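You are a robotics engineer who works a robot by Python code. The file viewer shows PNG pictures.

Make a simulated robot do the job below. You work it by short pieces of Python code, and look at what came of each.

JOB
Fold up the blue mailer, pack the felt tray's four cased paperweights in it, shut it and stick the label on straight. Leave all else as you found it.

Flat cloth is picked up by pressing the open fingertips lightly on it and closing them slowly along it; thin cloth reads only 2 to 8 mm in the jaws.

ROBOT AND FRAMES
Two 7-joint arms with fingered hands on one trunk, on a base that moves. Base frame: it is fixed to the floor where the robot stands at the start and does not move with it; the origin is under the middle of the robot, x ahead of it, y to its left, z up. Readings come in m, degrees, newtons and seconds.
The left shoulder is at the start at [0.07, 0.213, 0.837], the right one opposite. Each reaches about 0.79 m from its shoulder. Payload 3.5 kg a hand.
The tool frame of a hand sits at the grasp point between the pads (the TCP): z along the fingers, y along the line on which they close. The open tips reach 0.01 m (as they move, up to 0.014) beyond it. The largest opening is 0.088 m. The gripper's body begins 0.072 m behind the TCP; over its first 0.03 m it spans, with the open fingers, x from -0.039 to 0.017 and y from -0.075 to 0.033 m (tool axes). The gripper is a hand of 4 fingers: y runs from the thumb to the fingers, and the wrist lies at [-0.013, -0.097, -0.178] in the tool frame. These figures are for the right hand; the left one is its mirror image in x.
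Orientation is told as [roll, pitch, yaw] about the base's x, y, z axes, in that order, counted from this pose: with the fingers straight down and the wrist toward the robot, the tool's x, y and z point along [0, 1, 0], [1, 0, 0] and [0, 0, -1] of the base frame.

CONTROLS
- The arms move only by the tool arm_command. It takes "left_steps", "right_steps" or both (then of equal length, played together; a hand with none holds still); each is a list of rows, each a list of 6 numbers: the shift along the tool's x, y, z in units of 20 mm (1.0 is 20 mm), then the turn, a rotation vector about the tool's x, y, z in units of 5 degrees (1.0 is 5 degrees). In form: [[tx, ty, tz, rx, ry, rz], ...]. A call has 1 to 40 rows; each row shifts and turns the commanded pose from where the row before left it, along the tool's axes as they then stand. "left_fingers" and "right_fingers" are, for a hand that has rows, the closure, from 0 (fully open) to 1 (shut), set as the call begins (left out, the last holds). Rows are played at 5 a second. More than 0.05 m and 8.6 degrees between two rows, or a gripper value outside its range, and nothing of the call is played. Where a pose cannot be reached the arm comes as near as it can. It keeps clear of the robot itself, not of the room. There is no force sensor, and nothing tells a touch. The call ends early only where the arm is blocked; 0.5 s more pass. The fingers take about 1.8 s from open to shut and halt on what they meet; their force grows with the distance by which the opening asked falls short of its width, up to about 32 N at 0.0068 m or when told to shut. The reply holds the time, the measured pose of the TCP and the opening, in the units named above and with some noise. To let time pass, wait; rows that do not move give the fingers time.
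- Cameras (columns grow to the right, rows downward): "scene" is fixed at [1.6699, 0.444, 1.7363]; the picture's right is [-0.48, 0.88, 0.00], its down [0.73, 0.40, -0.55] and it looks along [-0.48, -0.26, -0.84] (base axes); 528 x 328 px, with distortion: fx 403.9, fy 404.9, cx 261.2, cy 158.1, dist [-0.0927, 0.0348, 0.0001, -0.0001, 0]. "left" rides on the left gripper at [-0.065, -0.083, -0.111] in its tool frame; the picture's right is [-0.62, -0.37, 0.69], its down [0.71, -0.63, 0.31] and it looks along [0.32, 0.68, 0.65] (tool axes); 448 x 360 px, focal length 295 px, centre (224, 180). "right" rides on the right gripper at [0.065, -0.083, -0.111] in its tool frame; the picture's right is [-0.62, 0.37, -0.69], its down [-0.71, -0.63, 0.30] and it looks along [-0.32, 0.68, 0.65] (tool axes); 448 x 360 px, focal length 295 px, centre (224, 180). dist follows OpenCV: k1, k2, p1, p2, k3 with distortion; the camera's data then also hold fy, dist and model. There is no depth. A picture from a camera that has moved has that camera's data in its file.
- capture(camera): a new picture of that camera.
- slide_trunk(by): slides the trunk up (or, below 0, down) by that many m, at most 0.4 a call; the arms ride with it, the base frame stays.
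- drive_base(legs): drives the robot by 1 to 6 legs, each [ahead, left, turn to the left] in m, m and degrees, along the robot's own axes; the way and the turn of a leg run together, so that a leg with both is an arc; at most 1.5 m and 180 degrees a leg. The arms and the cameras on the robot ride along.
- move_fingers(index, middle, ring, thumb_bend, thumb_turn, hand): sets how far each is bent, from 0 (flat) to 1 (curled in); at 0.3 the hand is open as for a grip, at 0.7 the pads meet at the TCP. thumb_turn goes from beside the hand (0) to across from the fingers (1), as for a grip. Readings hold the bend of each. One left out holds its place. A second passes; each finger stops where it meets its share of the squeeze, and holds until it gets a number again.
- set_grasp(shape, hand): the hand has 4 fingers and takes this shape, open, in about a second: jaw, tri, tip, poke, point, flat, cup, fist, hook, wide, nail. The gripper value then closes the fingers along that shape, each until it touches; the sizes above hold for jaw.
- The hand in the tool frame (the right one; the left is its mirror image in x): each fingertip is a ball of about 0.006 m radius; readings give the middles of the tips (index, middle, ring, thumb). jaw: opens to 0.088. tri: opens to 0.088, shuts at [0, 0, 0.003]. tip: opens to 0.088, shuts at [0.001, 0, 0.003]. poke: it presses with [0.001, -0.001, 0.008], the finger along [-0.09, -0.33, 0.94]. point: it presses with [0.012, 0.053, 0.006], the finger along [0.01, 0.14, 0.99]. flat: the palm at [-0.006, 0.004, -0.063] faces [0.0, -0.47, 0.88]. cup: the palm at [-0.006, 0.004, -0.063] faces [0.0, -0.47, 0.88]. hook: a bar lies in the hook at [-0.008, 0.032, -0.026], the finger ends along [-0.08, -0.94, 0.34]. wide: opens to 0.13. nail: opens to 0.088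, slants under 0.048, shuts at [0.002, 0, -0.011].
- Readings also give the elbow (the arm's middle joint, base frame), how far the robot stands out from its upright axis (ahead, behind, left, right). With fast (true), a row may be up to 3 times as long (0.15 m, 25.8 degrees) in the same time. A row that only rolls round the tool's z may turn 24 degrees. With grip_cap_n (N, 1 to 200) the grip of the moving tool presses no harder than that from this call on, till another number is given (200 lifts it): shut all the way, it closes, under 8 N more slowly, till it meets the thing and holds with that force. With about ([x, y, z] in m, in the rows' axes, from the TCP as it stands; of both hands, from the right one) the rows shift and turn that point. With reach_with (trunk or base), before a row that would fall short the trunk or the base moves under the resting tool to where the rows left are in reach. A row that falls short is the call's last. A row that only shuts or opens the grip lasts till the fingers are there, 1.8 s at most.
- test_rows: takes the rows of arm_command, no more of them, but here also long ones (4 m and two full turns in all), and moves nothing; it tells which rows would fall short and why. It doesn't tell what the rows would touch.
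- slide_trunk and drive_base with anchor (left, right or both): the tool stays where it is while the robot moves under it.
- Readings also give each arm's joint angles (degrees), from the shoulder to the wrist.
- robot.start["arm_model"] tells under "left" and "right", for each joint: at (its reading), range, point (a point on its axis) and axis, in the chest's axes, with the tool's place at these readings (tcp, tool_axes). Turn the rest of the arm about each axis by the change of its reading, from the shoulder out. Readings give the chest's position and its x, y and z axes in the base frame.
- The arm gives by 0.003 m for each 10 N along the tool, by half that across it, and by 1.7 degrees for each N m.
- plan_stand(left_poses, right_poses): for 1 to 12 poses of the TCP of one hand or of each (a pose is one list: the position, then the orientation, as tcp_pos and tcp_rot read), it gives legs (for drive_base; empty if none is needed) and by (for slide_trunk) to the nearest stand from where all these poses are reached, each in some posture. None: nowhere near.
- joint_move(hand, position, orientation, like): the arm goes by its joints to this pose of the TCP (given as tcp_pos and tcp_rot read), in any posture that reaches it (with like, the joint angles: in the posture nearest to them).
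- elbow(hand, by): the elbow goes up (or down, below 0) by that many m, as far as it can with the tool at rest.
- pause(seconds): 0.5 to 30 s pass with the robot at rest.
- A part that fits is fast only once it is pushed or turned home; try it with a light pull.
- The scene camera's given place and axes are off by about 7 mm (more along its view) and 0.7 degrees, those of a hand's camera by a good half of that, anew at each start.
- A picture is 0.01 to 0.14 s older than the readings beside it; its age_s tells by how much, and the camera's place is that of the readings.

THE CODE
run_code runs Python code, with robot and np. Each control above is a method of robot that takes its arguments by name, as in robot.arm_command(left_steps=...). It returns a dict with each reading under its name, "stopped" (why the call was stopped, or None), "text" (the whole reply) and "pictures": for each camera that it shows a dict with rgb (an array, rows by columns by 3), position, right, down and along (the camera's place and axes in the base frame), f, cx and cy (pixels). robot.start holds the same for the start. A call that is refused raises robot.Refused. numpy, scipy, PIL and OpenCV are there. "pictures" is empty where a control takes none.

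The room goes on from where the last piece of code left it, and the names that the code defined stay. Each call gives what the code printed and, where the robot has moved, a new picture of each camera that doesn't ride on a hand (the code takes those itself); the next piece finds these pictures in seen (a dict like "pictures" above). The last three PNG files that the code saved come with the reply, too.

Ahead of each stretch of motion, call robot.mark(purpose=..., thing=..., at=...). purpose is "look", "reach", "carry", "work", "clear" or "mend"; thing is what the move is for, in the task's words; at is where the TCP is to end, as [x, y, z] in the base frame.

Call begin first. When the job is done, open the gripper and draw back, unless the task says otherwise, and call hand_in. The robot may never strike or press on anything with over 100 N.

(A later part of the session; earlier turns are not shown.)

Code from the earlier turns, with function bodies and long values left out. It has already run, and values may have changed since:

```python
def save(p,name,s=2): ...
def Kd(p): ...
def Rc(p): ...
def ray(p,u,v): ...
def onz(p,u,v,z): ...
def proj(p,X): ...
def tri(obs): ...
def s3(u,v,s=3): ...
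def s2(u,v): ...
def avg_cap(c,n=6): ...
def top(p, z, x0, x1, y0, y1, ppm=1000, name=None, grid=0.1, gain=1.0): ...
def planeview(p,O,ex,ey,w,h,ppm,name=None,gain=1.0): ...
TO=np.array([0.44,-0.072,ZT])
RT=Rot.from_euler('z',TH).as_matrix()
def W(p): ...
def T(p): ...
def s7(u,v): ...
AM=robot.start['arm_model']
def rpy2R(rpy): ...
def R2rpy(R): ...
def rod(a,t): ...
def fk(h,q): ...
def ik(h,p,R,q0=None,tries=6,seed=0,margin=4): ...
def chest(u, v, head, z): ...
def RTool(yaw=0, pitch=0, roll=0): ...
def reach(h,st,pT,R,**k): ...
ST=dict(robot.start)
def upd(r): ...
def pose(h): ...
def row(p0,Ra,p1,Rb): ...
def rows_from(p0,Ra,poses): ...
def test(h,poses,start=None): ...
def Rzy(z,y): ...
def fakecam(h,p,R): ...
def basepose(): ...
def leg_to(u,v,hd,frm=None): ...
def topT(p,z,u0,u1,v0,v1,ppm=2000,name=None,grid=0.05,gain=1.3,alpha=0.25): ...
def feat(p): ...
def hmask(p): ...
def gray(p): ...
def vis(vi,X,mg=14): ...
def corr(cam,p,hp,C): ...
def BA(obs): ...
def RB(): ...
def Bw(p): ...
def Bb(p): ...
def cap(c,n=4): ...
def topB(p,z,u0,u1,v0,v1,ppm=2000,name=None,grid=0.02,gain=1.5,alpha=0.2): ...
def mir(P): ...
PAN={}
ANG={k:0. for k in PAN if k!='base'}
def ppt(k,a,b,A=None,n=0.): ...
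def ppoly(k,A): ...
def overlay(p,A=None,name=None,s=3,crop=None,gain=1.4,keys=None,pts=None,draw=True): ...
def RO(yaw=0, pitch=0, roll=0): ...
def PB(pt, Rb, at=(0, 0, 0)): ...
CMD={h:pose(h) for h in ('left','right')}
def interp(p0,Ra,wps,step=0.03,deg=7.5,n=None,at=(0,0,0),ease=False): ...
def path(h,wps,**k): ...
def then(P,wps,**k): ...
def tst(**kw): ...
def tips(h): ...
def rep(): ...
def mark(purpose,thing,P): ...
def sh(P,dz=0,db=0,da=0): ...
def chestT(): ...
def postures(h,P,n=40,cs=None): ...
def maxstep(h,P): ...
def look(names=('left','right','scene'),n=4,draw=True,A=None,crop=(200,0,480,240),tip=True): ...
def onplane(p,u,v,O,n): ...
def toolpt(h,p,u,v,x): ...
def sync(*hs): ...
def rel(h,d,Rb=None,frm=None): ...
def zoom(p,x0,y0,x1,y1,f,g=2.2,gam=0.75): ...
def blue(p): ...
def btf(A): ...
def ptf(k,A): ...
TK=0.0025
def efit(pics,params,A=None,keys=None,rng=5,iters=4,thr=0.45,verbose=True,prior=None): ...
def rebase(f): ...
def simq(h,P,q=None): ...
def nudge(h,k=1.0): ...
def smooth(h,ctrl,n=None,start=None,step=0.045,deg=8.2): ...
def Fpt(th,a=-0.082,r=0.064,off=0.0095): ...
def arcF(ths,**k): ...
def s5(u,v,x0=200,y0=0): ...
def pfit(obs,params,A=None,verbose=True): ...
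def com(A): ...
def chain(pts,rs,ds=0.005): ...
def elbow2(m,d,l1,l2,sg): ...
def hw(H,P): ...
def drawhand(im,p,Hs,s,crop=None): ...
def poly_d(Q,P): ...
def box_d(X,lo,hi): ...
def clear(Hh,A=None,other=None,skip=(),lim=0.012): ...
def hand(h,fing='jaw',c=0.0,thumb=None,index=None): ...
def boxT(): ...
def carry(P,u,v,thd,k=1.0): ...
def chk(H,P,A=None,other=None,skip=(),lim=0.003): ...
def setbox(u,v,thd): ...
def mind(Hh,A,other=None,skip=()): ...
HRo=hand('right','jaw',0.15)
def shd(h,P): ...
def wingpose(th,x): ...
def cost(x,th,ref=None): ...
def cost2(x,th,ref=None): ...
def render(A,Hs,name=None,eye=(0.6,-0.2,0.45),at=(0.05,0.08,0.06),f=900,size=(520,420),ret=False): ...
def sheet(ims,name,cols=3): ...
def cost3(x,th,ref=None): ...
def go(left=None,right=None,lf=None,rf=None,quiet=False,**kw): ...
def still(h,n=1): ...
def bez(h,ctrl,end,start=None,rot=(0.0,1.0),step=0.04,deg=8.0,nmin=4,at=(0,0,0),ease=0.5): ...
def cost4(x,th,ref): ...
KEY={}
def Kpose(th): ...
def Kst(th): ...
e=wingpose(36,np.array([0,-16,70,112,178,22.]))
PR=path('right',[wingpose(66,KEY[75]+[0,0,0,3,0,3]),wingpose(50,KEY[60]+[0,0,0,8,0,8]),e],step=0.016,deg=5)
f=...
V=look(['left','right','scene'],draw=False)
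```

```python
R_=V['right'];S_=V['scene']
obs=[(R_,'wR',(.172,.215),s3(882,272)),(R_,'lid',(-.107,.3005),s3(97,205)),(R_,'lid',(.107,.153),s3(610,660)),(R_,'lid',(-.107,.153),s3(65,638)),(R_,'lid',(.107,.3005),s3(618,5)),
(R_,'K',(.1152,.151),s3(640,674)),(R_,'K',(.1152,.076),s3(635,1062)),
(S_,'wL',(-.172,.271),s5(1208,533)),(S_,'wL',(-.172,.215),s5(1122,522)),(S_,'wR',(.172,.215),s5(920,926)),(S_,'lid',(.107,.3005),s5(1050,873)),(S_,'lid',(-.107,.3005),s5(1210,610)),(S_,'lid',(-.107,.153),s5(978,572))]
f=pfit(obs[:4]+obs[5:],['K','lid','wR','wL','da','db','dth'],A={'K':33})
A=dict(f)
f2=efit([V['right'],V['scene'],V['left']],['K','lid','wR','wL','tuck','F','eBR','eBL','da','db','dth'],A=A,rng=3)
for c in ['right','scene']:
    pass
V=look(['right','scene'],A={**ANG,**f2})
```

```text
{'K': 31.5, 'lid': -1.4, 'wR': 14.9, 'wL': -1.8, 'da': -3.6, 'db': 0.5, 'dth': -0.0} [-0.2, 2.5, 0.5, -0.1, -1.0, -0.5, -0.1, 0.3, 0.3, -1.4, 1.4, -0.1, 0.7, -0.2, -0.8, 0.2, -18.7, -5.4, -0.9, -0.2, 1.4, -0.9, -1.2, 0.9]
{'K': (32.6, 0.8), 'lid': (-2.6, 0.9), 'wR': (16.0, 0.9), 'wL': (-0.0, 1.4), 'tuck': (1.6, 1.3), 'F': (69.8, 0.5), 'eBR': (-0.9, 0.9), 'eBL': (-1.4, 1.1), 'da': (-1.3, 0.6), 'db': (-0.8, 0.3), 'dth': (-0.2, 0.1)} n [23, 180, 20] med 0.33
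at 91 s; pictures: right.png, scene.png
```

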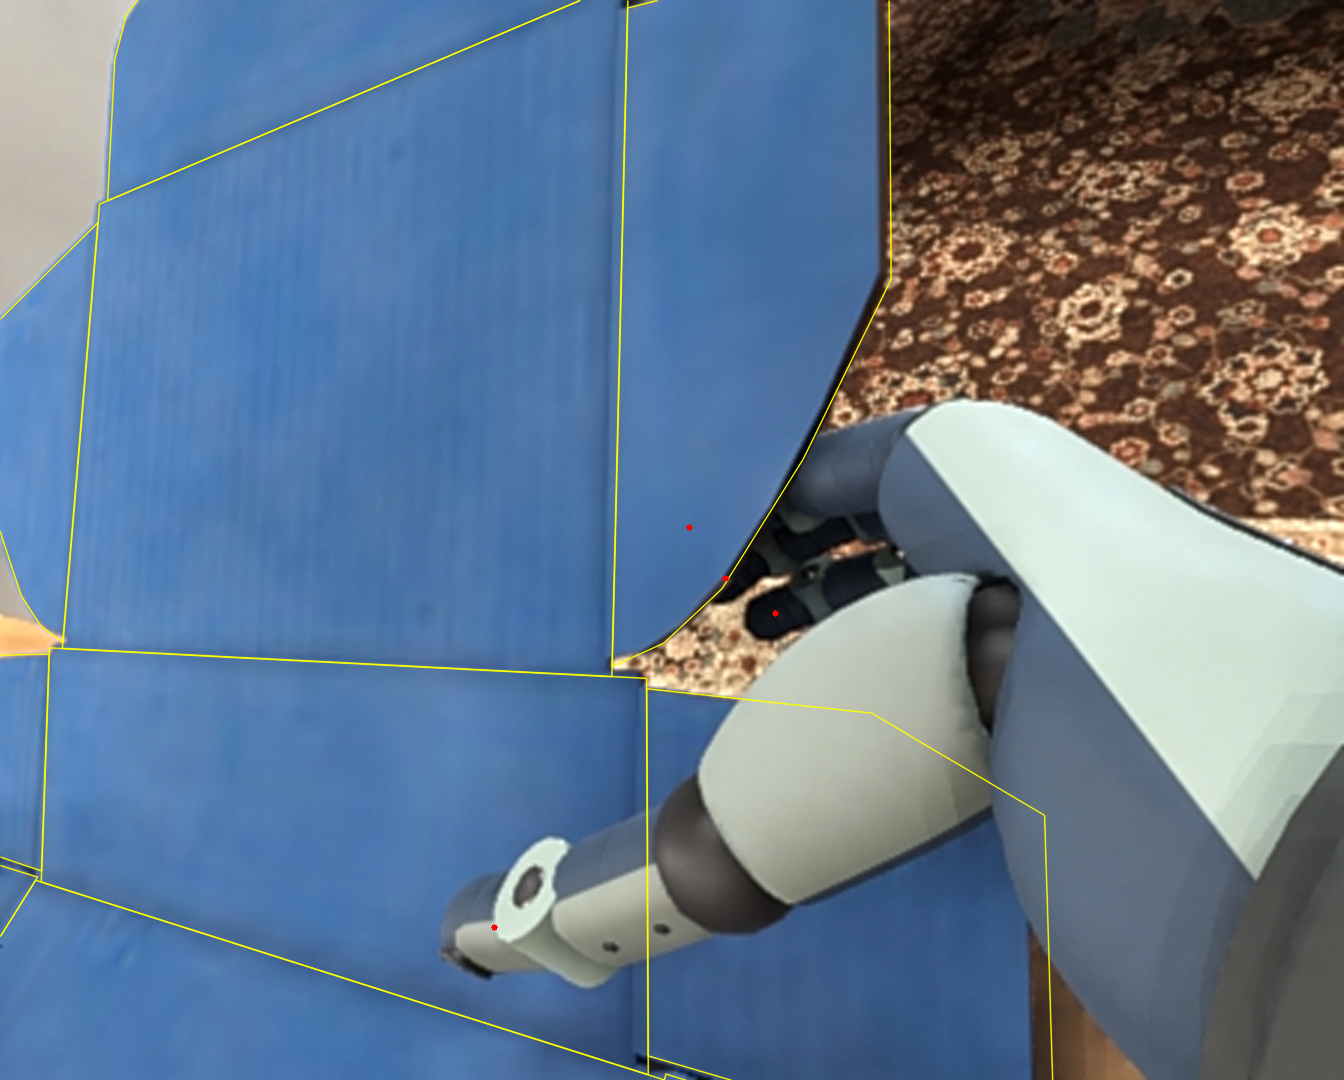

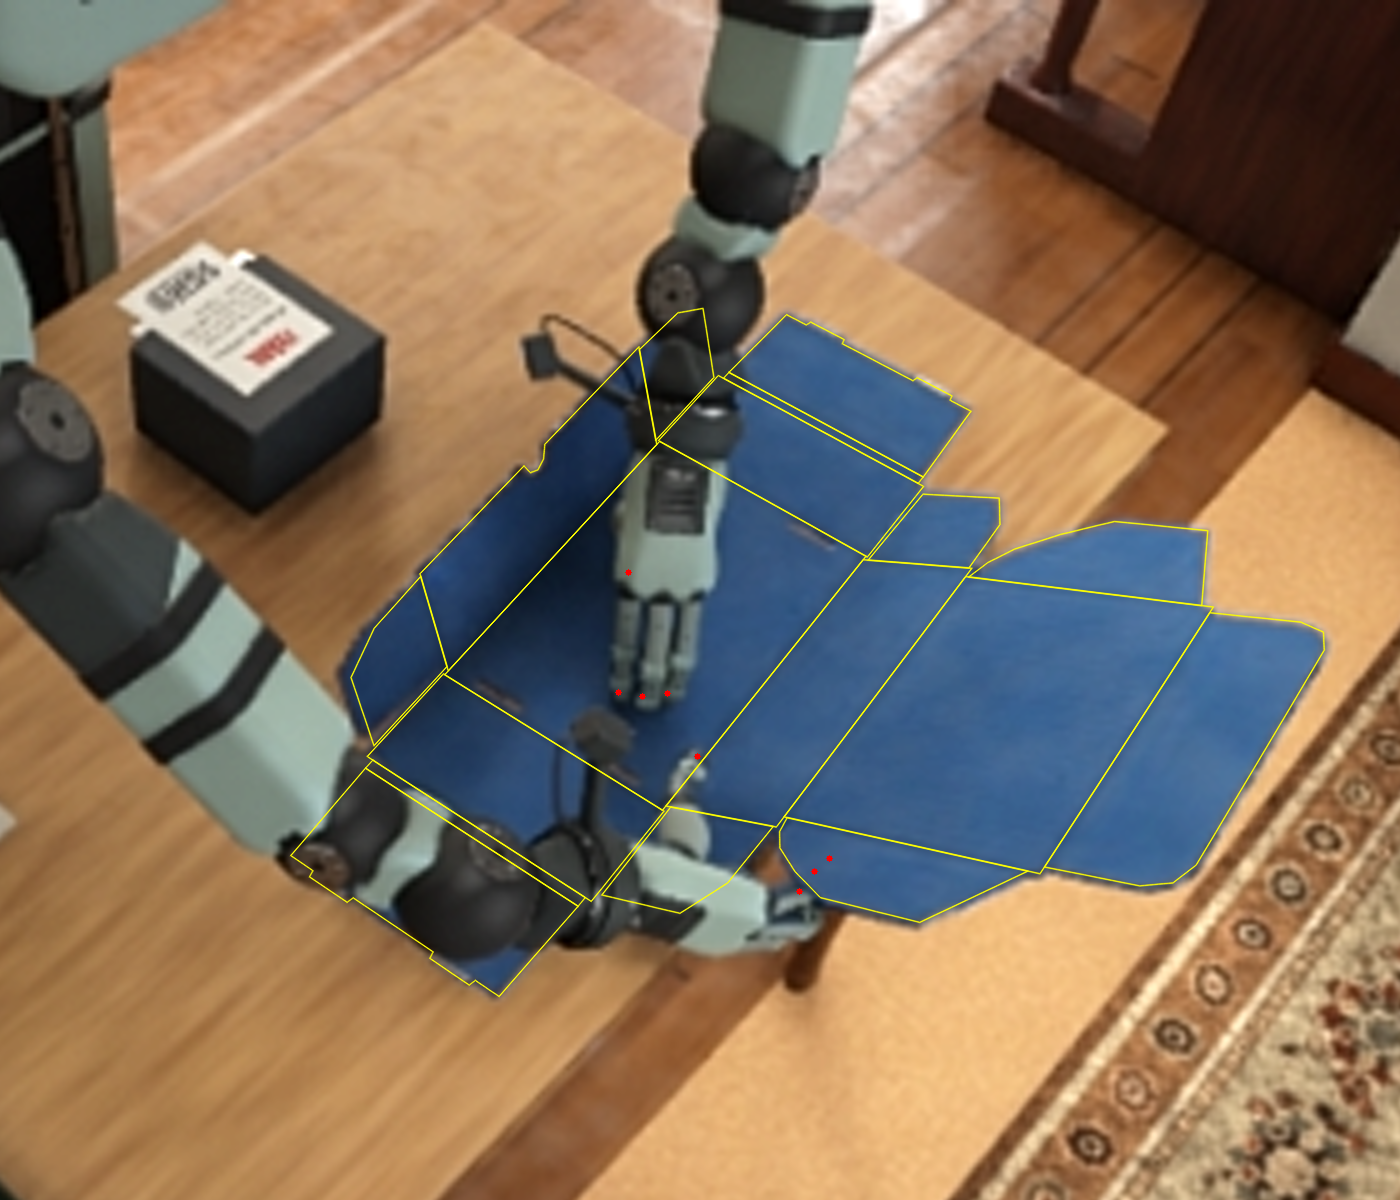

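```python
rebase(f2)
ANG.update(F=69,K=32.5,lid=-2.3,wR=16)
print(clear(hw(hand('right','jaw',0.15),pose('right')),lim=0.02))
print(KEY)
c,A_=chestT()
for h in ('left','right'):
    print(h,Bb(c+A_@np.array(AM[h]['point'][1])).round(3),AM[h]['range'])
print(com({}),boxT())
print(ST.keys())
```

```text
{'index-lid': 8.6, 'middle-lid': 18.4, 'ring-eBR': 19.6, 'palm-eBR': 14.7, 'index-wR': 2.3, 'middle-wR': 13.6, 'palm-wR': 18.1}
{45: array([  1.85643937, -14.54130553,  71.95538825,  97.27748782,
       176.55293777,   8.78868515]), 60: array([  3.28510093, -14.50882954,  73.5271579 ,  97.00838908,
       177.81980229,   7.49961257]), 75: array([  6.37213894,  -8.30251012,  72.46102112,  95.93139337,
       181.43319881,   7.59678307]), 90: array([ 11.58761594,   5.13069846,  70.47040259,  96.50183564,
       181.2708631 ,   7.59131518]), 105: array([ 15.88920608,  14.88426978,  71.80176559,  97.06372132,
       184.16594397,   8.35491513]), 116: array([ 23.22372751,  23.90573645,  63.74223021,  97.01884015,
       183.23866345,   8.24125198])}
left [-0.206 -0.381  0.406] [[-66.0, 170.0], [-23.0, 147.0], [-147.0, 147.0], [2.0, 144.0], [-84.0, 84.0], [-115.0, 115.0], [-172.0, 172.0]]
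right [ 0.216 -0.438  0.406] [[-66.0, 170.0], [-23.0, 147.0], [-147.0, 147.0], [2.0, 144.0], [-84.0, 84.0], [-115.0, 115.0], [-172.0, 172.0]]
[-3.87581155e-05  7.15390098e-02  3.66665221e-02] (np.float64(0.3551), np.float64(0.4567), np.float64(5.4))
dict_keys(['stopped', 'text', 'time_s', 'left_tcp_pos', 'left_tcp_rot', 'left_finger_gap', 'left_shape', 'left_bend', 'left_fingertips', 'left_joint angles', 'left_elbow', 'right_tcp_pos', 'right_tcp_rot', 'right_finger_gap', 'right_shape', 'right_bend', 'right_fingertips', 'right_joint angles', 'right_elbow', 'trunk travel left (down, up)', 'robot x, y, heading', 'stands out', 'chest position', 'chest axes', 'pictures', 'arm_model', 'cut short', "left joints allow a turn about the tool's z of", "right joints allow a turn about the tool's z of"])
at 91 s; pictures: none, as the robot has not moved
```

```python
n_out=np.array([0,np.sin(np.radians(31)),-np.cos(np.radians(31))])
P1=rel('right',n_out*0.008)
print(clear(hw(hand('right','jaw',0.0),P1),lim=0.02))
if tst(right=[P1]):
    mark('look','blue mailer',P1)
    go(right=path('right',[P1],n=2),rf=0.0)
V=look(['right','scene','left'])
f2=efit([V['right'],V['scene'],V['left']],['K','lid','wR','wL','tuck','F','da','db','dth'],rng=5)
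```

```text
{'index-lid': 19.2, 'palm-eBR': 14.2, 'index-wR': 7.7, 'middle-wR': 19.1, 'palm-wR': 15.7}
every row is in reach
Traceback (most recent call last):
  File "code71", line 5, in <module>
    mark('look','blue mailer',P1)
    ~~~~^^^^^^^^^^^^^^^^^^^^^^^^^
  File "code19", line 85, in mark
    def mark(purpose,thing,P): robot.mark(purpose=purpose,thing=thing,at=[round(float(x),4) for x in (P[-1][0] if isinstance(P,list) else P)])
                                                                                ~~~~~^^^
TypeError: only length-1 arrays can be converted to Python scalars
at 91 s; pictures: scene
```

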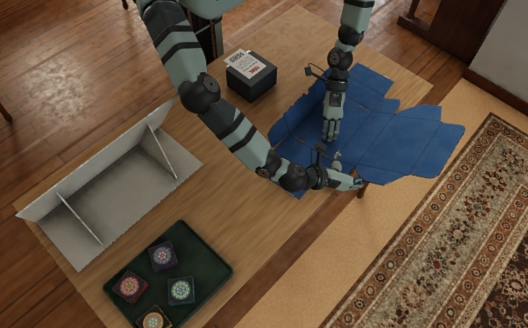

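```python
def mark(purpose,thing,P):
    p=P[-1][0] if isinstance(P,list) else (P[0] if isinstance(P,tuple) else P)
    robot.mark(purpose=purpose,thing=thing,at=[round(float(x),4) for x in p])
mark('look','blue mailer',P1)
go(right=path('right',[P1],n=2),rf=0.0)
V=look(['right','scene','left'])
f2=efit([V['right'],V['scene'],V['left']],['K','lid','wR','wL','tuck','F','da','db','dth'],rng=5)
```

```text
left tcp [ 0.0299 -0.0048  0.0128] err mm [4.4 2.4 6.3] deg [ 0.9 -0.6 -0.2] gap 0.073 bend [0.34, 0.35, 0.34, 0.4, 0.98] 
   tips [[71.6, 15.7, 10.4], [63.6, 26.6, 10.4], [56.4, 39.1, 13.5], [-5.6, -28.3, 10.5]] q [104.0, 6.9, 22.5, 100.4, -7.4, 18.5, -56.8] elbow [-0.19 -0.09  0.45]
right tcp [0.1193 0.1354 0.0464] err mm [-0.2  0.6 -2.1] deg [0.4 0.1 0.1] gap 0.0877 bend [0.3, 0.3, 0.3, 0.33, 0.97] 
   tips [[115.4, 184.2, 37.3], [119.2, 181.1, 22.8], [126.4, 177.9, 11.9], [118.6, 87.1, 59.9]] q [66.8, 18.3, 62.4, 37.4, -16.8, -36.7, -3.2] elbow [ 0.31 -0.19  0.28]
t 92.6 chest z 1.1851
{'K': (30.5, 0.4), 'lid': (-1.7, 0.6), 'wR': (17.7, 0.8), 'wL': (-1.2, 1.9), 'tuck': (3.4, 1.2), 'F': (70.4, 0.2), 'da': (-0.3, 0.4), 'db': (-0.4, 0.3), 'dth': (0.0, 0.1)} n [10, 179, 23] med 0.25
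at 95 s; pictures: scene, right.png, scene.png, left.png
```

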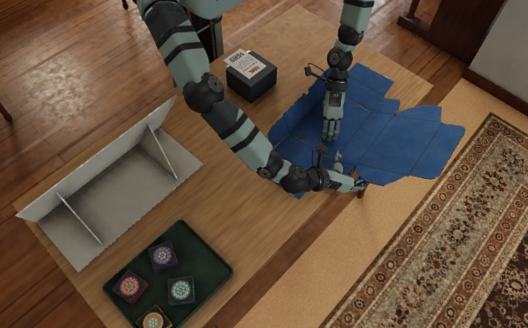

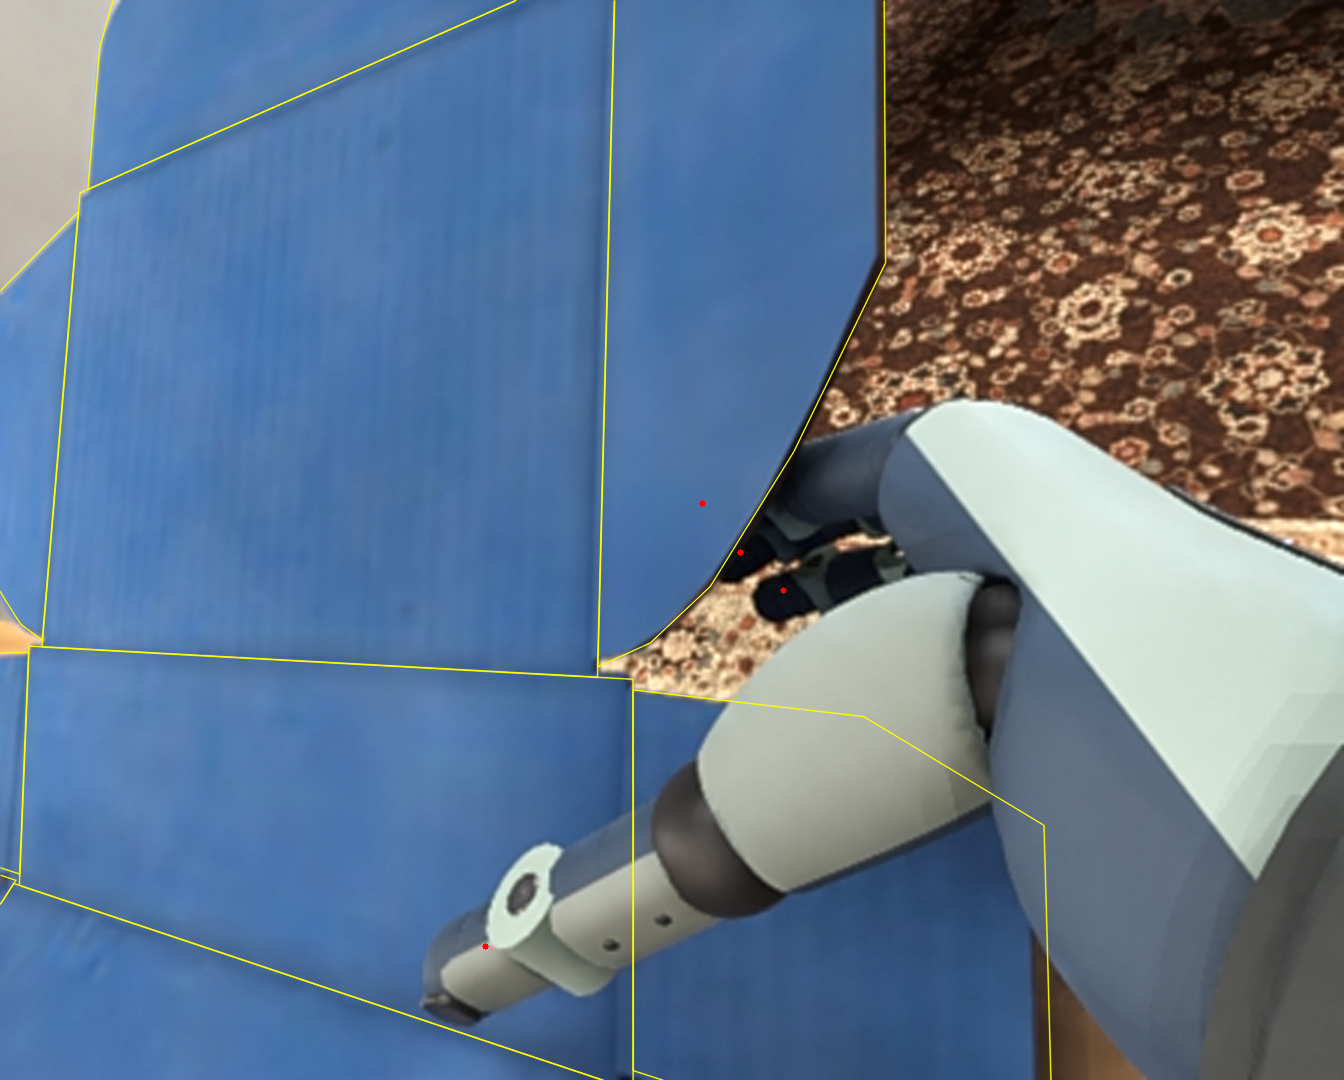

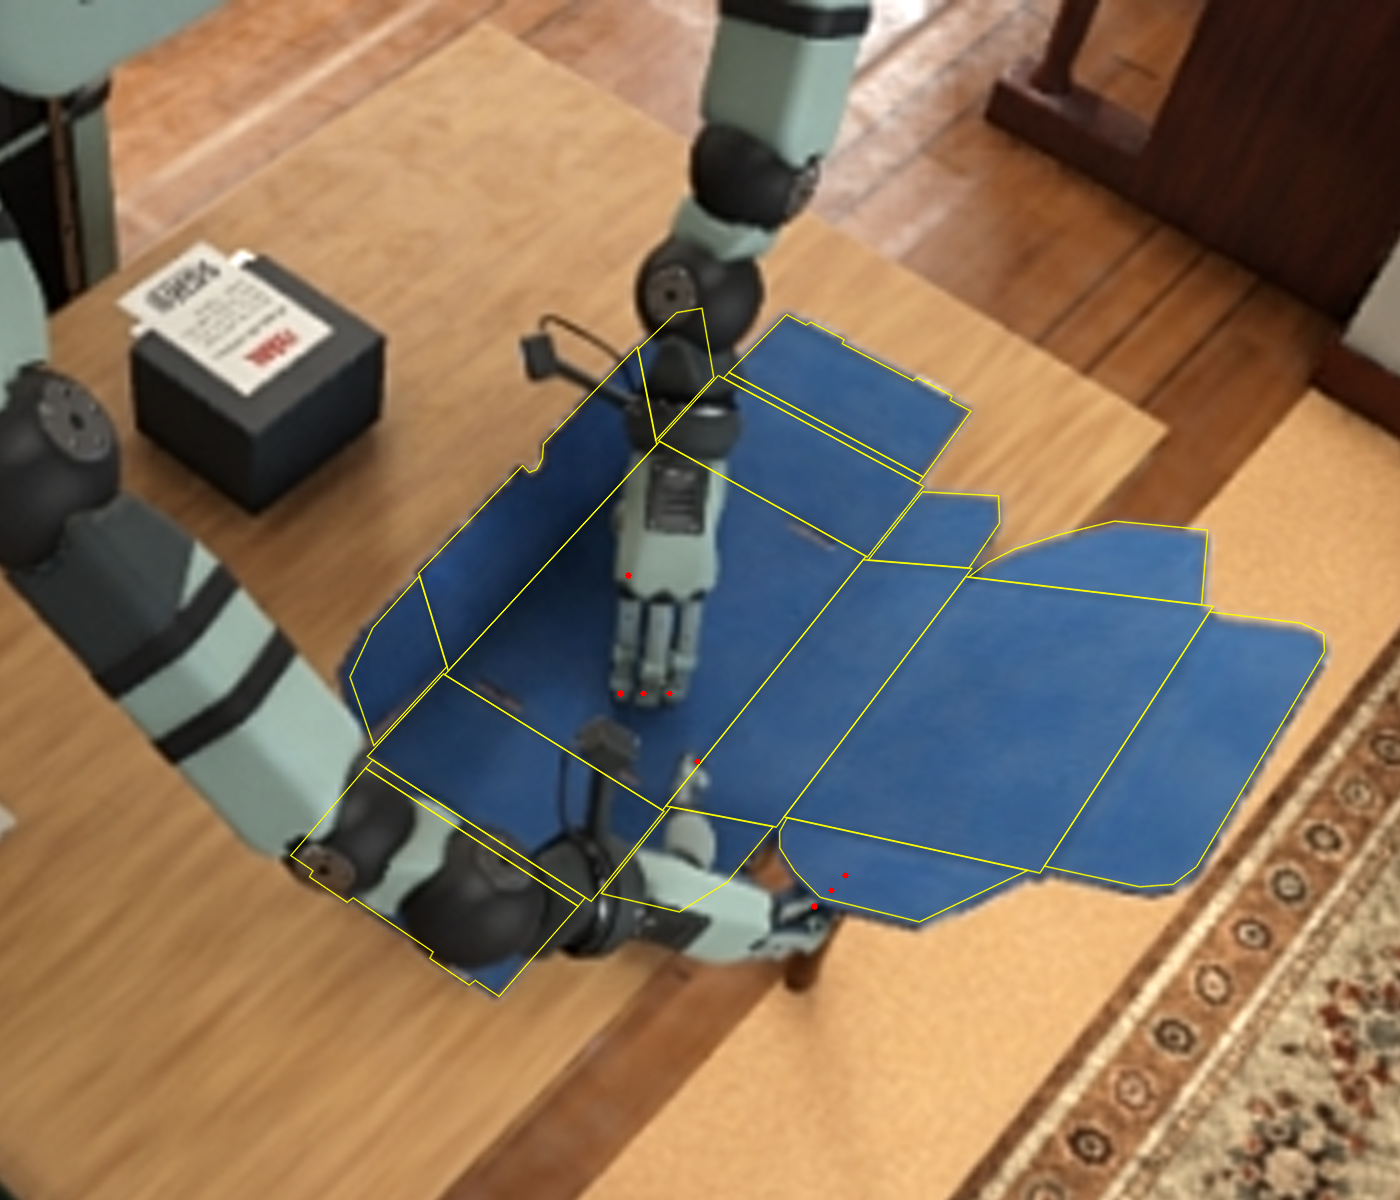

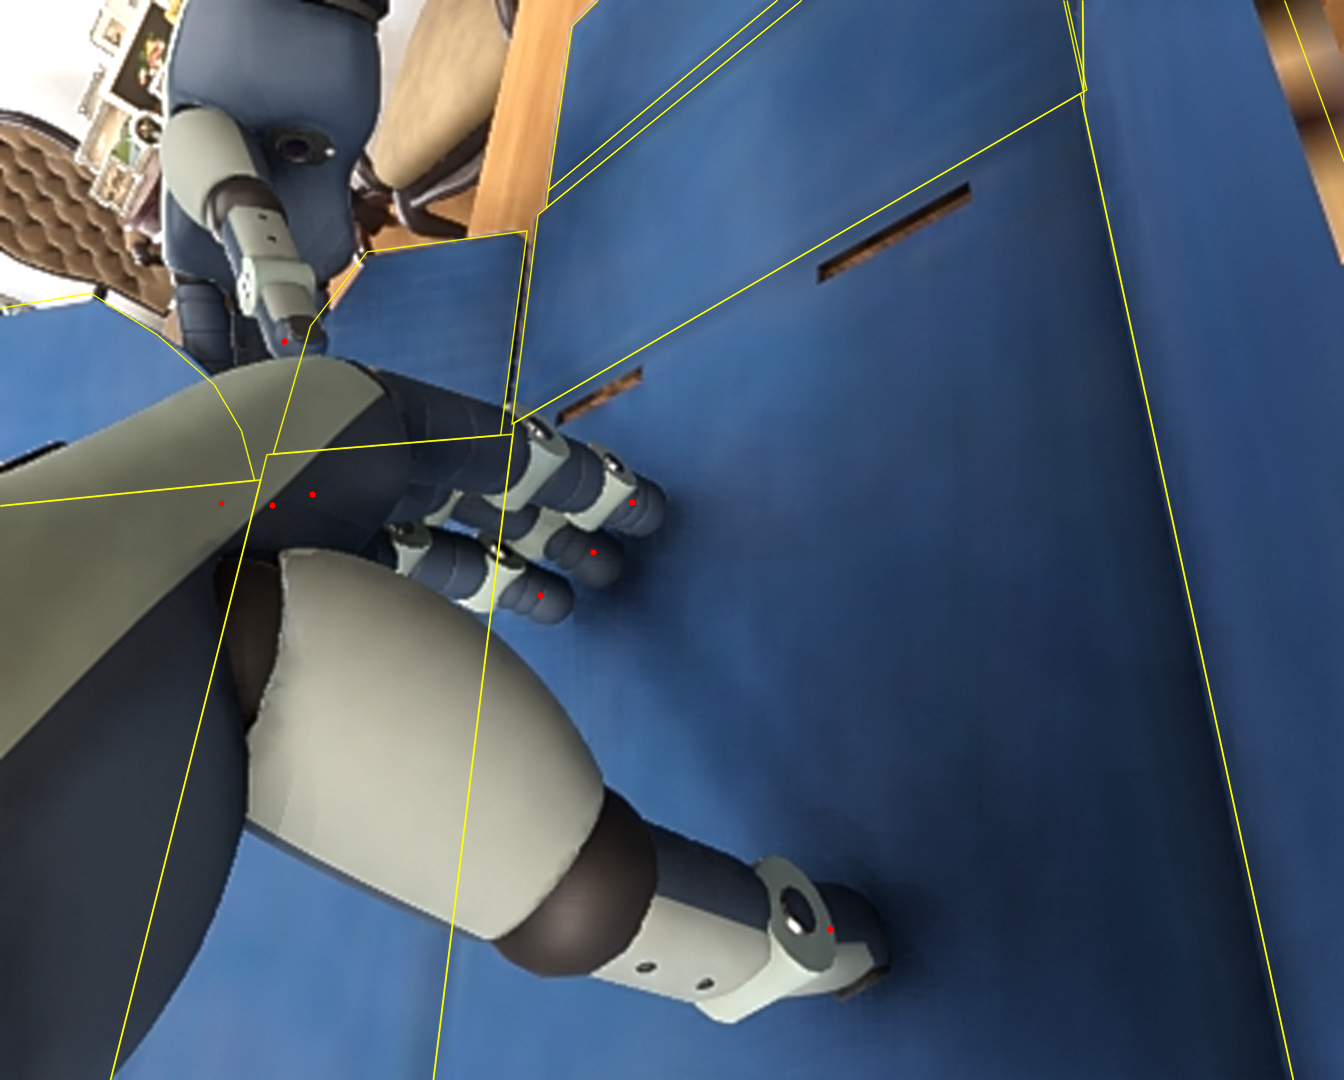

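```python
ANG.update(F=70,K=30.5,lid=-2,wR=17)
from scipy.optimize import minimize
def dists(Hh,A,keys=None):
    A={**ANG,**A};S_=np.vstack(list(Hh.values()));X=S_[:,:3];r=S_[:,3];D={}
    for k in keys or PAN:
        Rk,tk=ptf(k,A);Q=(X-tk)@Rk;D[k]=np.hypot(poly_d(Q[:,:2],PAN[k][2]),np.maximum(np.abs(Q[:,2]-TK/2)-TK/2,0))-r
    return D
def hnames(H): return np.array(sum([[k]*len(v) for k,v in H.items()],[]))
def tabd(Hh):
    S_=np.vstack(list(Hh.values()));Xt=(Bw(S_[:,:3])-TO)@RT
    return box_d(Xt,np.array([-0.01,0.006,-0.03]),np.array([1.168,0.604,0.002]))-S_[:,3]
def KA(th):
    # lid rests on the front wall from about 158 deg on
    hb,hz=0.076+0.075*np.cos(np.radians(th)),0.075*np.sin(np.radians(th))
    tot=np.degrees(np.arctan2(0.073-hz,-0.105-hb))%360
    return dict(K=th,lid=min(0,tot-th))
def Rwall(th,al,psi,rho):
    # wall frame: a, w (up the wall), n (inward normal); al=0: fingers point -a, y outward
    w=np.array([0,np.cos(np.radians(th)),np.sin(np.radians(th))]);n=np.array([0,-np.sin(np.radians(th)),np.cos(np.radians(th))]);a=np.array([1.,0,0])
    R=np.stack([w,-n,-a],1)
    return rod(n,np.radians(psi))@R@rod([1,0,0],np.radians(al))@rod([0,0,1],np.radians(rho))
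print(np.linalg.det(Rwall(90,0,0,0)),Rwall(90,30,20,0).round(2))
print((RB().T@CMD['right'][1]).round(2))
HRc={c:hand('right','jaw',c) for c in (0,0.15,0.3,0.5)}
print(HRc[0.15]['ring'][-3:],HRc[0.15]['thumb'][-2:])
```

```text
1.0 [[-0.34 -0.47 -0.81]
 [ 0.    0.87 -0.5 ]
 [ 0.94 -0.17 -0.3 ]]
[[-0.34 -0.   -0.94]
 [ 0.26  0.96 -0.1 ]
 [ 0.9  -0.28 -0.33]]
[[-0.023       0.04413151 -0.00550108  0.00702623]
 [-0.023       0.04360211 -0.00157014  0.00654279]
 [-0.023       0.04307272  0.00236079  0.0062    ]] [[ 0.         -0.04349063  0.00027188  0.0071    ]
 [ 0.         -0.0438      0.0043625   0.0068    ]]
at 95 s; pictures: none, as the robot has not moved
```

```python
def Kp2(th,x,c=0.15):
    H=HRc[c];tp=H['ring'][-1,:3]
    return PB(ppt('K',x[3]*1e-3,x[4]*1e-3,{**ANG,'K':th},n=-(TK/2+0.0062)),Rwall(th,*x[:3]),tp)
def Kcost(x,th,x0,c=0.15,verbose=False,wsm=0.002,reach=0.55):
    P=Kp2(th,x,c);Hh=hw(HRc[c],P);nm=hnames(Hh);D=dists(Hh,KA(th),['base','K','lid','wR','eBR','oR','sR','iR','F','eFR']);D['table']=tabd(Hh)
    fing=np.isin(nm,['index','middle','ring']);J=0;rep_={}
    for k,d in D.items():
        m=np.where(fing,{'K':-0.0003,'lid':-0.001,'wR':-0.002,'eBR':0.001}.get(k,0.004),0.005 if k not in('base','oR','sR','iR','table') else 0.006)
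        J+=(np.maximum(m-d,0)**2).sum()*1e6
        if verbose:
            for g in Hh:
                v=d[nm==g].min()
                if v<0.004: rep_[g+'-'+k]=round(v*1000,1)
    J+=max(x[3]-102,0)**2*0.5+max(x[4]-140,0)**2*0.5+max(135-x[4],0)**2*0.2+max(90-x[3],0)**2*0.1
    s=shd('right',P);J+=max(s-reach,0)**2*1e6*0.3
    J+=wsm*((x[:3]-x0[:3])**2).sum()+0.002*x[2]**2
    if verbose: print(th,x.round(1),'J',round(J,1),'shd',round(s,3),{k:float(v) for k,v in rep_.items()})
    return J
K2={}
x=np.array([0,20,0,105,143.]) 
for th in [90,105,120,135,150,162,174]:
    best=None
    for st in [x,x+[15,0,0,0,0],x+[35,0,0,0,0],x+[0,15,0,0,0]]:
        s=minimize(Kcost,st,args=(th,x),method='Powell',options=dict(xtol=0.1,ftol=1e-3,maxfev=900))
        if best is None or s.fun<best.fun: best=s
    Kcost(best.x,th,x,verbose=True);x=best.x;K2[th]=x
```

```text
90 [ 12.8  16.    1.8 102.1 140. ] J 0.4 shd 0.511 {'middle-K': -0.3, 'ring-K': -0.0, 'index-lid': 0.2, 'middle-lid': -0.5, 'index-wR': 3.3, 'middle-wR': 2.6, 'ring-eBR': 2.1}
105 [ 13.   16.1   1.8 102.  140. ] J 0.0 shd 0.5 {'middle-K': -0.3, 'ring-K': -0.0, 'index-lid': 0.2, 'middle-lid': -0.5, 'index-wR': 3.4, 'middle-wR': 2.6, 'ring-eBR': 2.3}
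120 [ 13.   16.1   1.8 102.  140. ] J 0.0 shd 0.504 {'middle-K': -0.3, 'ring-K': 0.0, 'index-lid': 0.2, 'middle-lid': -0.5, 'index-wR': 3.4, 'middle-wR': 2.6, 'ring-eBR': 2.3}
135 [ 14.7  16.5   2.8 101.2 140. ] J 0.0 shd 0.517 {'middle-K': -0.2, 'ring-K': -0.0, 'index-lid': 0.6, 'middle-lid': -0.3, 'middle-wR': 3.4, 'ring-eBR': 3.6}
150 [ 44.9   9.7  13.2 102.  140. ] J 2.5 shd 0.518 {'middle-K': -0.3, 'ring-K': 0.0, 'index-lid': 2.3, 'middle-lid': -0.6}
162 [ 64.5  -2.5  25.1 102.  140.1] J 2.8 shd 0.508 {'middle-K': -0.6, 'ring-K': -0.0, 'index-lid': 0.6, 'middle-lid': -1.3}
174 [119.7  -4.8 -17.5 102.  134.9] J 11.5 shd 0.55 {'middle-K': -1.4, 'ring-K': 0.0, 'index-lid': -0.0, 'middle-lid': -0.3, 'index-wR': -1.9, 'middle-wR': 0.1, 'middle-eBR': 1.9}
at 95 s; pictures: none, as the robot has not moved
```

```python
x=K2[90]
for th in [75,60,45,31]:
    best=None
    for st in [x,x+[-8,0,0,0,0],x+[0,10,0,0,0],x+[-8,8,10,0,0]]:
        s=minimize(Kcost,st,args=(th,x),method='Powell',options=dict(xtol=0.1,ftol=1e-3,maxfev=900))
        if best is None or s.fun<best.fun: best=s
    Kcost(best.x,th,x,verbose=True);x=best.x;K2[th]=x
print()
for al in [25,40,55,70,80,90,98]:
    xs=np.array([16,2,102,140.])
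    out=None
    for th in range(130,181,4):
        f=lambda y: Kcost(np.r_[al,y],th,np.r_[al,16,0,0,0],wsm=0.004)+0.004*y[1]**2
        s=minimize(f,xs,method='Powell',options=dict(xtol=0.1,ftol=1e-3,maxfev=400))
        if s.fun>6: break
        xs=s.x;out=(th,np.r_[al,xs])
    if out: Kcost(out[1],out[0],out[1],verbose=True)
    else: print(al,'none');Kcost(np.r_[al,s.x],th,np.r_[al,s.x],verbose=True)
```

```text
75 [ 13.   16.1   1.8 102.  140. ] J 0.0 shd 0.534 {'middle-K': -0.3, 'ring-K': 0.0, 'index-lid': 0.2, 'middle-lid': -0.5, 'index-wR': 3.4, 'middle-wR': 2.7, 'ring-eBR': 2.3}
60 [  9.   14.9  -1.3 103.9 142. ] J 7.5 shd 0.552 {'middle-K': 0.1, 'ring-K': -0.0, 'index-lid': -1.1, 'middle-lid': -1.0, 'index-wR': 1.2, 'middle-wR': 1.1, 'palm-wR': 3.8, 'ring-eBR': 0.2}
45 [ -0.   11.4  -3.4 105.6 148.5] J 59.2 shd 0.554 {'ring-K': -0.0, 'index-lid': -1.6, 'middle-lid': -0.8, 'ring-lid': 0.5, 'index-wR': -2.8, 'middle-wR': -0.5, 'ring-wR': 1.4, 'palm-wR': 3.8, 'ring-eBR': -0.3}
31 [ -8.4   2.4  -4.2 109.7 154.9] J 189.8 shd 0.556 {'ring-K': 0.9, 'index-lid': -1.6, 'middle-lid': -0.5, 'ring-lid': 0.6, 'index-wR': -5.0, 'middle-wR': -0.5, 'ring-wR': 0.5, 'ring-eBR': -1.1}

146 [ 25.    7.6  18.  102.  140.2] J 0.7 shd 0.523 {'middle-K': 2.4, 'ring-K': -0.0, 'middle-lid': 2.2}
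150 [ 40.    5.7  17.9 102.2 140.1] J 0.8 shd 0.524 {'middle-K': 1.0, 'ring-K': 0.0, 'middle-lid': 0.7}
154 [ 55.    7.7  12.5 102.  140.6] J 1.1 shd 0.519 {'middle-K': -0.9, 'ring-K': 0.0, 'index-lid': 1.0, 'middle-lid': -1.5}
70 none
130 [ 70.   28.   -4.1 104.9 142.6] J 31.0 shd 0.553 {'middle-K': -1.9, 'ring-K': -0.0, 'index-lid': -3.5, 'middle-lid': -4.1, 'middle-wR': 3.4, 'thumb-wR': 4.0}
80 none
130 [ 80.    3.5  42.9 104.7 143. ] J 37.1 shd 0.554 {'middle-K': -1.9, 'ring-K': -0.0, 'index-lid': 0.3, 'middle-lid': -2.3, 'ring-lid': 3.9, 'thumb-wR': 0.9}
90 none
130 [ 90.   48.5  11.4 103.4 141.2] J 34.3 shd 0.555 {'index-K': -1.1, 'middle-K': -4.0, 'ring-K': -0.0, 'index-lid': -3.0, 'middle-lid': -2.6, 'thumb-wR': 3.0}
98 none
130 [ 98.   -5.   63.3 102.4 147.5] J 104.1 shd 0.556 {'middle-K': -2.4, 'ring-K': 0.0, 'index-lid': -6.2, 'middle-lid': -5.7, 'ring-lid': 0.9, 'ring-wR': 3.5}
at 95 s; pictures: none, as the robot has not moved
```

```python
def Kp3(th,x,c=0.15):
    H=HRc[c];R=Rwall(th,*x[:3]);n=np.array([0,-np.sin(np.radians(th)),np.cos(np.radians(th))])
    F=np.vstack([H[k][-4:] for k in('index','middle','ring')]);tp=H['ring'][-1,:3]
    dep=(((F[:,:3]-tp)@R.T)@n+F[:,3]).max()
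    return PB(ppt('K',x[3]*1e-3,x[4]*1e-3,{**ANG,'K':th},n=-(TK/2+dep)),R,tp)
def Kcost3(x,th,x0,c=0.15,verbose=False,wsm=0.002,reach=0.55,A=None):
    P=Kp3(th,x,c);Hh=hw(HRc[c],P);nm=hnames(Hh);D=dists(Hh,A or KA(th),['base','K','lid','wR','eBR','oR','sR','iR','F','eFR']);D['table']=tabd(Hh)
    fing=np.isin(nm,['index','middle','ring']);J=0;rep_={}
    for k,d in D.items():
        m=np.where(fing,{'K':-0.0003,'lid':-0.001,'wR':-0.002,'eBR':0.001}.get(k,0.002),0.005)
        J+=(np.maximum(m-d,0)**2).sum()*1e6
        if verbose:
            for g in Hh:
                v=d[nm==g].min()
                if v<0.008: rep_[g+'-'+k]=round(v*1000,1)
    J+=max(D['K'][fing].min()-0.0003,0)**2*1e6
    J+=max(x[3]-102,0)**2*0.5+max(x[4]-140,0)**2*0.5+max(122-x[4],0)**2*0.2+max(80-x[3],0)**2*0.1
    s=shd('right',P);J+=max(s-reach,0)**2*1e6*0.3
    J+=wsm*((x[:3]-x0[:3])**2).sum()
    if verbose: print(th,x.round(1),'J',round(J,1),'shd',round(s,3),{k:float(v) for k,v in rep_.items()})
    return J
for al in [55,65,75,85,95,105]:
    for th in (150,158,166,175):
        best=None
        for xs in ([10,10,102,138.],[10,0,95,128.],[-10,0,95,128]):
            f=lambda y: Kcost3(np.r_[al,y],th,np.r_[al,10,5,0,0],wsm=0.004)
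            s=minimize(f,xs,method='Powell',options=dict(xtol=0.1,ftol=1e-3,maxfev=250))
            if best is None or s.fun<best.fun: best=s
        if best.fun<25: Kcost3(np.r_[al,best.x],th,np.r_[al,best.x],verbose=True)
    print()
```

```text
150 [ 55.   10.    5.   95.  130.7] J 0.0 shd 0.541 {'index-K': 3.6, 'middle-K': 0.0, 'ring-K': 2.6, 'index-lid': 1.5, 'middle-lid': 3.3, 'thumb-oR': 5.5, 'thumb-table': 8.0}
158 [ 55.   -4.3  28.  102.2 132.7] J 0.1 shd 0.53 {'index-K': 6.9, 'middle-K': 0.5, 'ring-K': 0.0, 'index-lid': 4.9, 'middle-lid': 2.4, 'thumb-wR': 4.9, 'thumb-oR': 4.8, 'thumb-table': 7.3}

150 [ 65.   10.    5.   95.1 139.7] J 0.0 shd 0.533 {'middle-K': 0.3, 'ring-K': 3.1, 'index-lid': 1.4, 'middle-lid': 0.0}
158 [ 65.  10.   5.  95. 139.] J 0.0 shd 0.518 {'middle-K': 0.1, 'ring-K': 3.1, 'index-lid': 1.4, 'middle-lid': 0.0, 'thumb-oR': 6.7}
166 [ 65.  -14.6  38.3 102.2 140. ] J 0.1 shd 0.51 {'middle-K': 0.4, 'ring-K': 0.0, 'index-lid': 1.0, 'middle-lid': -0.6, 'ring-lid': 6.2, 'middle-wR': 6.8, 'thumb-wR': 5.0, 'thumb-oR': 4.7, 'thumb-table': 7.2}

150 [ 75.   10.    5.   94.4 128. ] J 0.0 shd 0.548 {'index-K': 2.0, 'middle-K': -0.0, 'ring-K': 3.5, 'index-lid': 1.3, 'middle-lid': 5.3}
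158 [ 75.  10.   5.  95. 128.] J 0.0 shd 0.527 {'index-K': 2.0, 'middle-K': -0.0, 'ring-K': 3.5, 'index-lid': 1.3, 'middle-lid': 5.3}
166 [ 75.   10.8   6.1  95.9 134.4] J 0.0 shd 0.498 {'index-K': 6.0, 'middle-K': 0.0, 'ring-K': 3.5, 'index-lid': -1.0, 'middle-lid': 0.8, 'thumb-oR': 5.0, 'thumb-table': 7.5}
175 [ 75.  -35.3  65.9 102.5 122.2] J 1.3 shd 0.487 {'middle-base': 5.1, 'ring-base': 4.6, 'index-K': 4.2, 'middle-K': 0.0, 'ring-K': 0.6, 'index-lid': 5.2, 'thumb-wR': 5.6, 'thumb-oR': 3.9, 'middle-table': 7.6, 'ring-table': 7.1, 'thumb-table': 6.4}

150 [ 85.   10.    5.  101.8 139.4] J 0.0 shd 0.544 {'middle-K': 0.3, 'ring-K': 3.9, 'index-lid': 1.1, 'middle-lid': -0.0, 'middle-wR': 5.2}
158 [ 85.  10.   5.  95. 128.] J 0.0 shd 0.529 {'index-K': 1.9, 'middle-K': -0.0, 'ring-K': 3.9, 'index-lid': 1.1, 'middle-lid': 5.2}
166 [ 85.   10.    5.   97.7 131.5] J 0.0 shd 0.502 {'index-K': 4.0, 'middle-K': -0.0, 'ring-K': 3.9, 'index-lid': -0.7, 'middle-lid': 2.3}
175 [ 85.   15.   13.  102.1 129.8] J 0.7 shd 0.453 {'middle-base': 5.7, 'index-K': 1.9, 'middle-K': -0.0, 'ring-K': 3.7, 'index-lid': -1.1, 'middle-lid': 4.3, 'thumb-wR': 5.0, 'thumb-oR': 4.2, 'thumb-table': 6.7}

150 [ 95.   10.6   5.7  96.  139.4] J 0.0 shd 0.55 {'middle-K': 0.3, 'ring-K': 4.1, 'index-lid': 0.9, 'middle-lid': 0.0}
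158 [ 95.  10.   5.  95. 128.] J 0.0 shd 0.534 {'index-K': 1.8, 'middle-K': 0.0, 'ring-K': 4.1, 'index-lid': 0.9, 'middle-lid': 5.1}
166 [ 95.  10.   5.  95. 128.] J 0.0 shd 0.506 {'index-K': 1.8, 'middle-K': 0.0, 'ring-K': 4.1, 'index-lid': -0.1, 'middle-lid': 4.9}
175 [ 95.   10.    5.   96.  125.5] J 0.0 shd 0.481 {'index-base': 7.5, 'middle-base': 5.5, 'index-K': 1.0, 'middle-K': 0.0, 'ring-K': 4.1, 'index-lid': -0.5, 'middle-lid': 6.8, 'middle-table': 8.0}

150 [105.   12.2   9.6 102.  139.8] J 0.0 shd 0.55 {'middle-K': 0.3, 'ring-K': 4.5, 'index-lid': 0.4, 'middle-lid': 0.0, 'middle-wR': 5.2}
158 [105.  10.   5.  95. 128.] J 0.0 shd 0.542 {'index-K': 1.6, 'middle-K': -0.0, 'ring-K': 4.2, 'index-lid': 0.7, 'middle-lid': 5.0}
166 [105.  10.   5.  95. 128.] J 0.0 shd 0.512 {'index-K': 1.6, 'middle-K': 0.0, 'ring-K': 4.2, 'index-lid': -0.4, 'middle-lid': 4.8}
175 [105.   10.    5.   94.8 122. ] J 0.0 shd 0.486 {'index-base': 7.0, 'middle-base': 5.2, 'index-K': 0.7, 'middle-K': 0.0, 'ring-K': 4.2, 'index-lid': 0.8, 'middle-table': 7.7}
at 95 s; pictures: none, as the robot has not moved
```

```python
KK=[(33,[-12,8,-2,112,160]),(45,[-2,11,-3,108,151]),(60,[8,15,-1,104,143]),(75,[13,16,2,102,140]),(90,[13,16,2,102,140]),(105,[13,16,2,102,140]),(120,[13,16,2,102,140]),(133,[15,16,3,101,140]),
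    (142,[24,12,8,101,140]),(148,[42,10,7,99,140]),(154,[60,10,5,97,138]),(162,[76,10,5,96,134]),(169,[88,10,5,96,130]),(175,[95,10,5,96,126])]
def Kx(th):
    ks=[k for k,_ in KK];return np.array([np.interp(th,ks,[v[j] for _,v in KK]) for j in range(5)])
Ps=[Kp3(th,Kx(th)) for th in np.r_[33:135:6,135:176:2.5]];ths=np.r_[33:135:6,135:176:2.5]
def elbT(e): return T(Bw(e)).round(2)
for th,P,(e,q,el) in zip(ths,Ps,simq('right',Ps)):
    print(th,round(shd('right',P),3),e,q,el,elbT(el),clear(hw(HRc[0.15],P),KA(th),lim=0.003,skip=(('middle','K'),('ring','K'))))
tst(right=interp(*CMD['right'],Ps))
```

```text
33.0 0.558 0.0 [ 81.  18.  61.  49.  12. -33.  28.] [ 0.32 -0.17  0.35] [0.69 0.32 0.35] {'index-lid': 1.9, 'middle-lid': 2.8, 'index-wR': -8.3, 'middle-wR': -3.0}
39.0 0.552 0.0 [ 80.  22.  62.  53.   6. -33.  23.] [ 0.34 -0.18  0.34] [0.71 0.31 0.34] {'index-lid': 1.0, 'middle-lid': 1.7, 'ring-lid': 2.6, 'index-wR': -5.3, 'middle-wR': -0.5, 'ring-wR': 2.6}
45.0 0.55 0.0 [ 78.  24.  63.  55.   0. -35.  17.] [ 0.35 -0.18  0.33] [0.72 0.31 0.33] {'index-lid': 0.2, 'middle-lid': 1.0, 'ring-lid': 1.6, 'ring-eBR': 1.9, 'index-wR': -2.3, 'middle-wR': 1.2, 'ring-wR': 1.9}
51.0 0.548 0.0 [ 77.  25.  62.  55.  -4. -38.  13.] [ 0.35 -0.19  0.33] [0.72 0.3  0.33] {'index-lid': 0.0, 'middle-lid': 0.5, 'ring-lid': 1.8, 'ring-eBR': 0.9, 'index-wR': 0.2, 'middle-wR': 1.0, 'ring-wR': 2.9, 'palm-wR': 3.0}
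57.0 0.549 0.0 [ 76.  26.  62.  55.  -7. -40.   9.] [ 0.36 -0.19  0.32] [0.73 0.3  0.32] {'index-lid': -0.0, 'middle-lid': 0.2, 'ring-eBR': 0.8, 'index-wR': 1.5, 'middle-wR': 1.7, 'palm-wR': 2.6}
63.0 0.546 0.0 [ 75.  27.  61.  56. -10. -41.   5.] [ 0.36 -0.19  0.32] [0.73 0.3  0.32] {'index-lid': 0.1, 'middle-lid': -0.0, 'ring-eBR': 1.2, 'index-wR': 2.3, 'middle-wR': 2.1}
69.0 0.54 0.0 [ 75.  28.  61.  59. -13. -40.   2.] [ 0.37 -0.2   0.32] [0.74 0.29 0.32] {'index-lid': 0.4, 'middle-lid': 0.0, 'ring-eBR': 1.8, 'middle-wR': 2.5}
75.0 0.535 0.0 [ 75.  30.  60.  61. -15. -39.  -2.] [ 0.37 -0.2   0.32] [0.74 0.29 0.32] {'index-lid': 0.7, 'middle-lid': -0.0, 'ring-eBR': 2.6}
81.0 0.524 0.0 [ 74.  32.  59.  66. -19. -36.  -7.] [ 0.38 -0.21  0.32] [0.75 0.28 0.32] {'index-lid': 0.7, 'middle-lid': 0.0, 'ring-eBR': 2.6}
87.0 0.515 0.0 [ 74.  34.  58.  69. -23. -33. -13.] [ 0.39 -0.22  0.32] [0.76 0.27 0.32] {'index-lid': 0.7, 'middle-lid': -0.0, 'ring-eBR': 2.6}
93.0 0.508 0.0 [ 72.  35.  57.  71. -27. -31. -18.] [ 0.4  -0.22  0.31] [0.77 0.28 0.31] {'index-lid': 0.7, 'middle-lid': 0.0, 'ring-eBR': 2.6}
99.0 0.503 0.0 [ 70.  36.  57.  72. -32. -29. -24.] [ 0.4  -0.23  0.3 ] [0.77 0.27 0.3 ] {'index-lid': 0.7, 'middle-lid': 0.0, 'ring-eBR': 2.6}
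105.0 0.5 0.0 [ 68.  36.  56.  72. -36. -29. -29.] [ 0.4  -0.23  0.3 ] [0.77 0.27 0.3 ] {'index-lid': 0.7, 'middle-lid': -0.0, 'ring-eBR': 2.6}
111.0 0.5 0.0 [ 65.  36.  57.  72. -41. -29. -34.] [ 0.4  -0.24  0.28] [0.78 0.26 0.28] {'index-lid': 0.7, 'middle-lid': -0.0, 'ring-eBR': 2.6}
117.0 0.502 0.0 [ 62.  35.  57.  70. -46. -30. -39.] [ 0.39 -0.24  0.27] [0.77 0.25 0.27] {'index-lid': 0.7, 'middle-lid': -0.0, 'ring-eBR': 2.6}
123.0 0.506 0.0 [ 59.  34.  58.  67. -50. -31. -43.] [ 0.39 -0.25  0.26] [0.77 0.24 0.26] {'index-lid': 0.7, 'middle-lid': -0.0, 'ring-eBR': 2.9}
129.0 0.511 0.0 [ 56.  33.  59.  63. -54. -34. -46.] [ 0.38 -0.25  0.25] [0.76 0.24 0.25] {'index-lid': 0.9, 'middle-lid': -0.0}
135.0 0.518 0.0 [ 54.  31.  60.  59. -56. -38. -48.] [ 0.37 -0.25  0.24] [0.75 0.24 0.24] {'index-lid': 1.2, 'middle-lid': -0.0}
137.5 0.522 0.0 [ 54.  31.  59.  57. -56. -40. -47.] [ 0.37 -0.25  0.24] [0.75 0.24 0.24] {'index-lid': 1.6, 'middle-lid': -0.0}
140.0 0.525 0.0 [ 54.  30.  59.  55. -56. -42. -48.] [ 0.37 -0.25  0.24] [0.75 0.24 0.24] {'index-lid': 1.9, 'middle-lid': 0.1}
142.5 0.527 0.0 [ 56.  30.  58.  54. -55. -44. -48.] [ 0.37 -0.25  0.24] [0.75 0.24 0.24] {'index-lid': 2.1, 'middle-lid': 0.0, 'thumb-oR': 1.7}
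145.0 0.53 0.0 [ 60.  29.  53.  53. -53. -47. -50.] [ 0.37 -0.23  0.26] [0.75 0.26 0.26] {'index-lid': 2.0, 'middle-lid': 0.0, 'thumb-oR': 1.3}
147.5 0.532 0.0 [ 66.  28.  48.  53. -50. -49. -51.] [ 0.37 -0.22  0.28] [0.74 0.27 0.28] {'index-lid': 1.9, 'middle-lid': -0.0, 'thumb-oR': 1.9}
150.0 0.532 0.0 [ 71.  27.  41.  55. -48. -49. -54.] [ 0.36 -0.21  0.3 ] [0.73 0.28 0.3 ] {'index-lid': 1.7, 'middle-lid': -0.0}
152.5 0.53 0.0 [ 77.  24.  34.  57. -46. -48. -56.] [ 0.36 -0.19  0.32] [0.73 0.3  0.32] {'index-lid': 1.6, 'middle-lid': 0.0}
155.0 0.526 0.0 [ 83.  22.  28.  59. -43. -46. -59.] [ 0.35 -0.18  0.34] [0.72 0.31 0.34] {'index-lid': 1.4, 'middle-lid': 0.0}
157.5 0.522 0.0 [ 87.  19.  23.  62. -41. -44. -61.] [ 0.34 -0.17  0.36] [0.71 0.32 0.36] {'index-lid': 1.4, 'middle-lid': 0.2}
160.0 0.516 0.0 [ 91.  17.  19.  65. -39. -41. -63.] [ 0.33 -0.17  0.38] [0.7  0.32 0.38] {'index-lid': 0.7, 'middle-lid': 0.5}
162.5 0.51 0.0 [ 94.  14.  15.  68. -37. -38. -64.] [ 0.32 -0.16  0.4 ] [0.69 0.33 0.4 ] {'index-lid': 0.0, 'middle-lid': 1.1}
165.0 0.504 0.0 [ 97.  11.  13.  71. -35. -35. -66.] [ 0.3  -0.16  0.41] [0.67 0.33 0.41] {'index-lid': -0.5, 'middle-lid': 1.8}
167.5 0.498 0.0 [100.   8.  10.  74. -32. -31. -67.] [ 0.29 -0.15  0.43] [0.66 0.33 0.43] {'index-lid': -0.9, 'middle-lid': 2.7}
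170.0 0.492 0.0 [102.   5.   9.  77. -30. -28. -68.] [ 0.28 -0.15  0.44] [0.65 0.33 0.44] {'index-K': 2.5, 'index-lid': -1.1}
172.5 0.486 0.0 [104.   3.   7.  79. -28. -25. -69.] [ 0.27 -0.15  0.45] [0.64 0.33 0.45] {'index-K': 1.7, 'index-lid': -1.0}
175.0 0.48 0.0 [105.   1.   6.  81. -27. -21. -70.] [ 0.26 -0.15  0.46] [0.63 0.33 0.46] {'index-K': 1.1, 'index-lid': -0.7}
every row is in reach
at 97 s; pictures: scene
```

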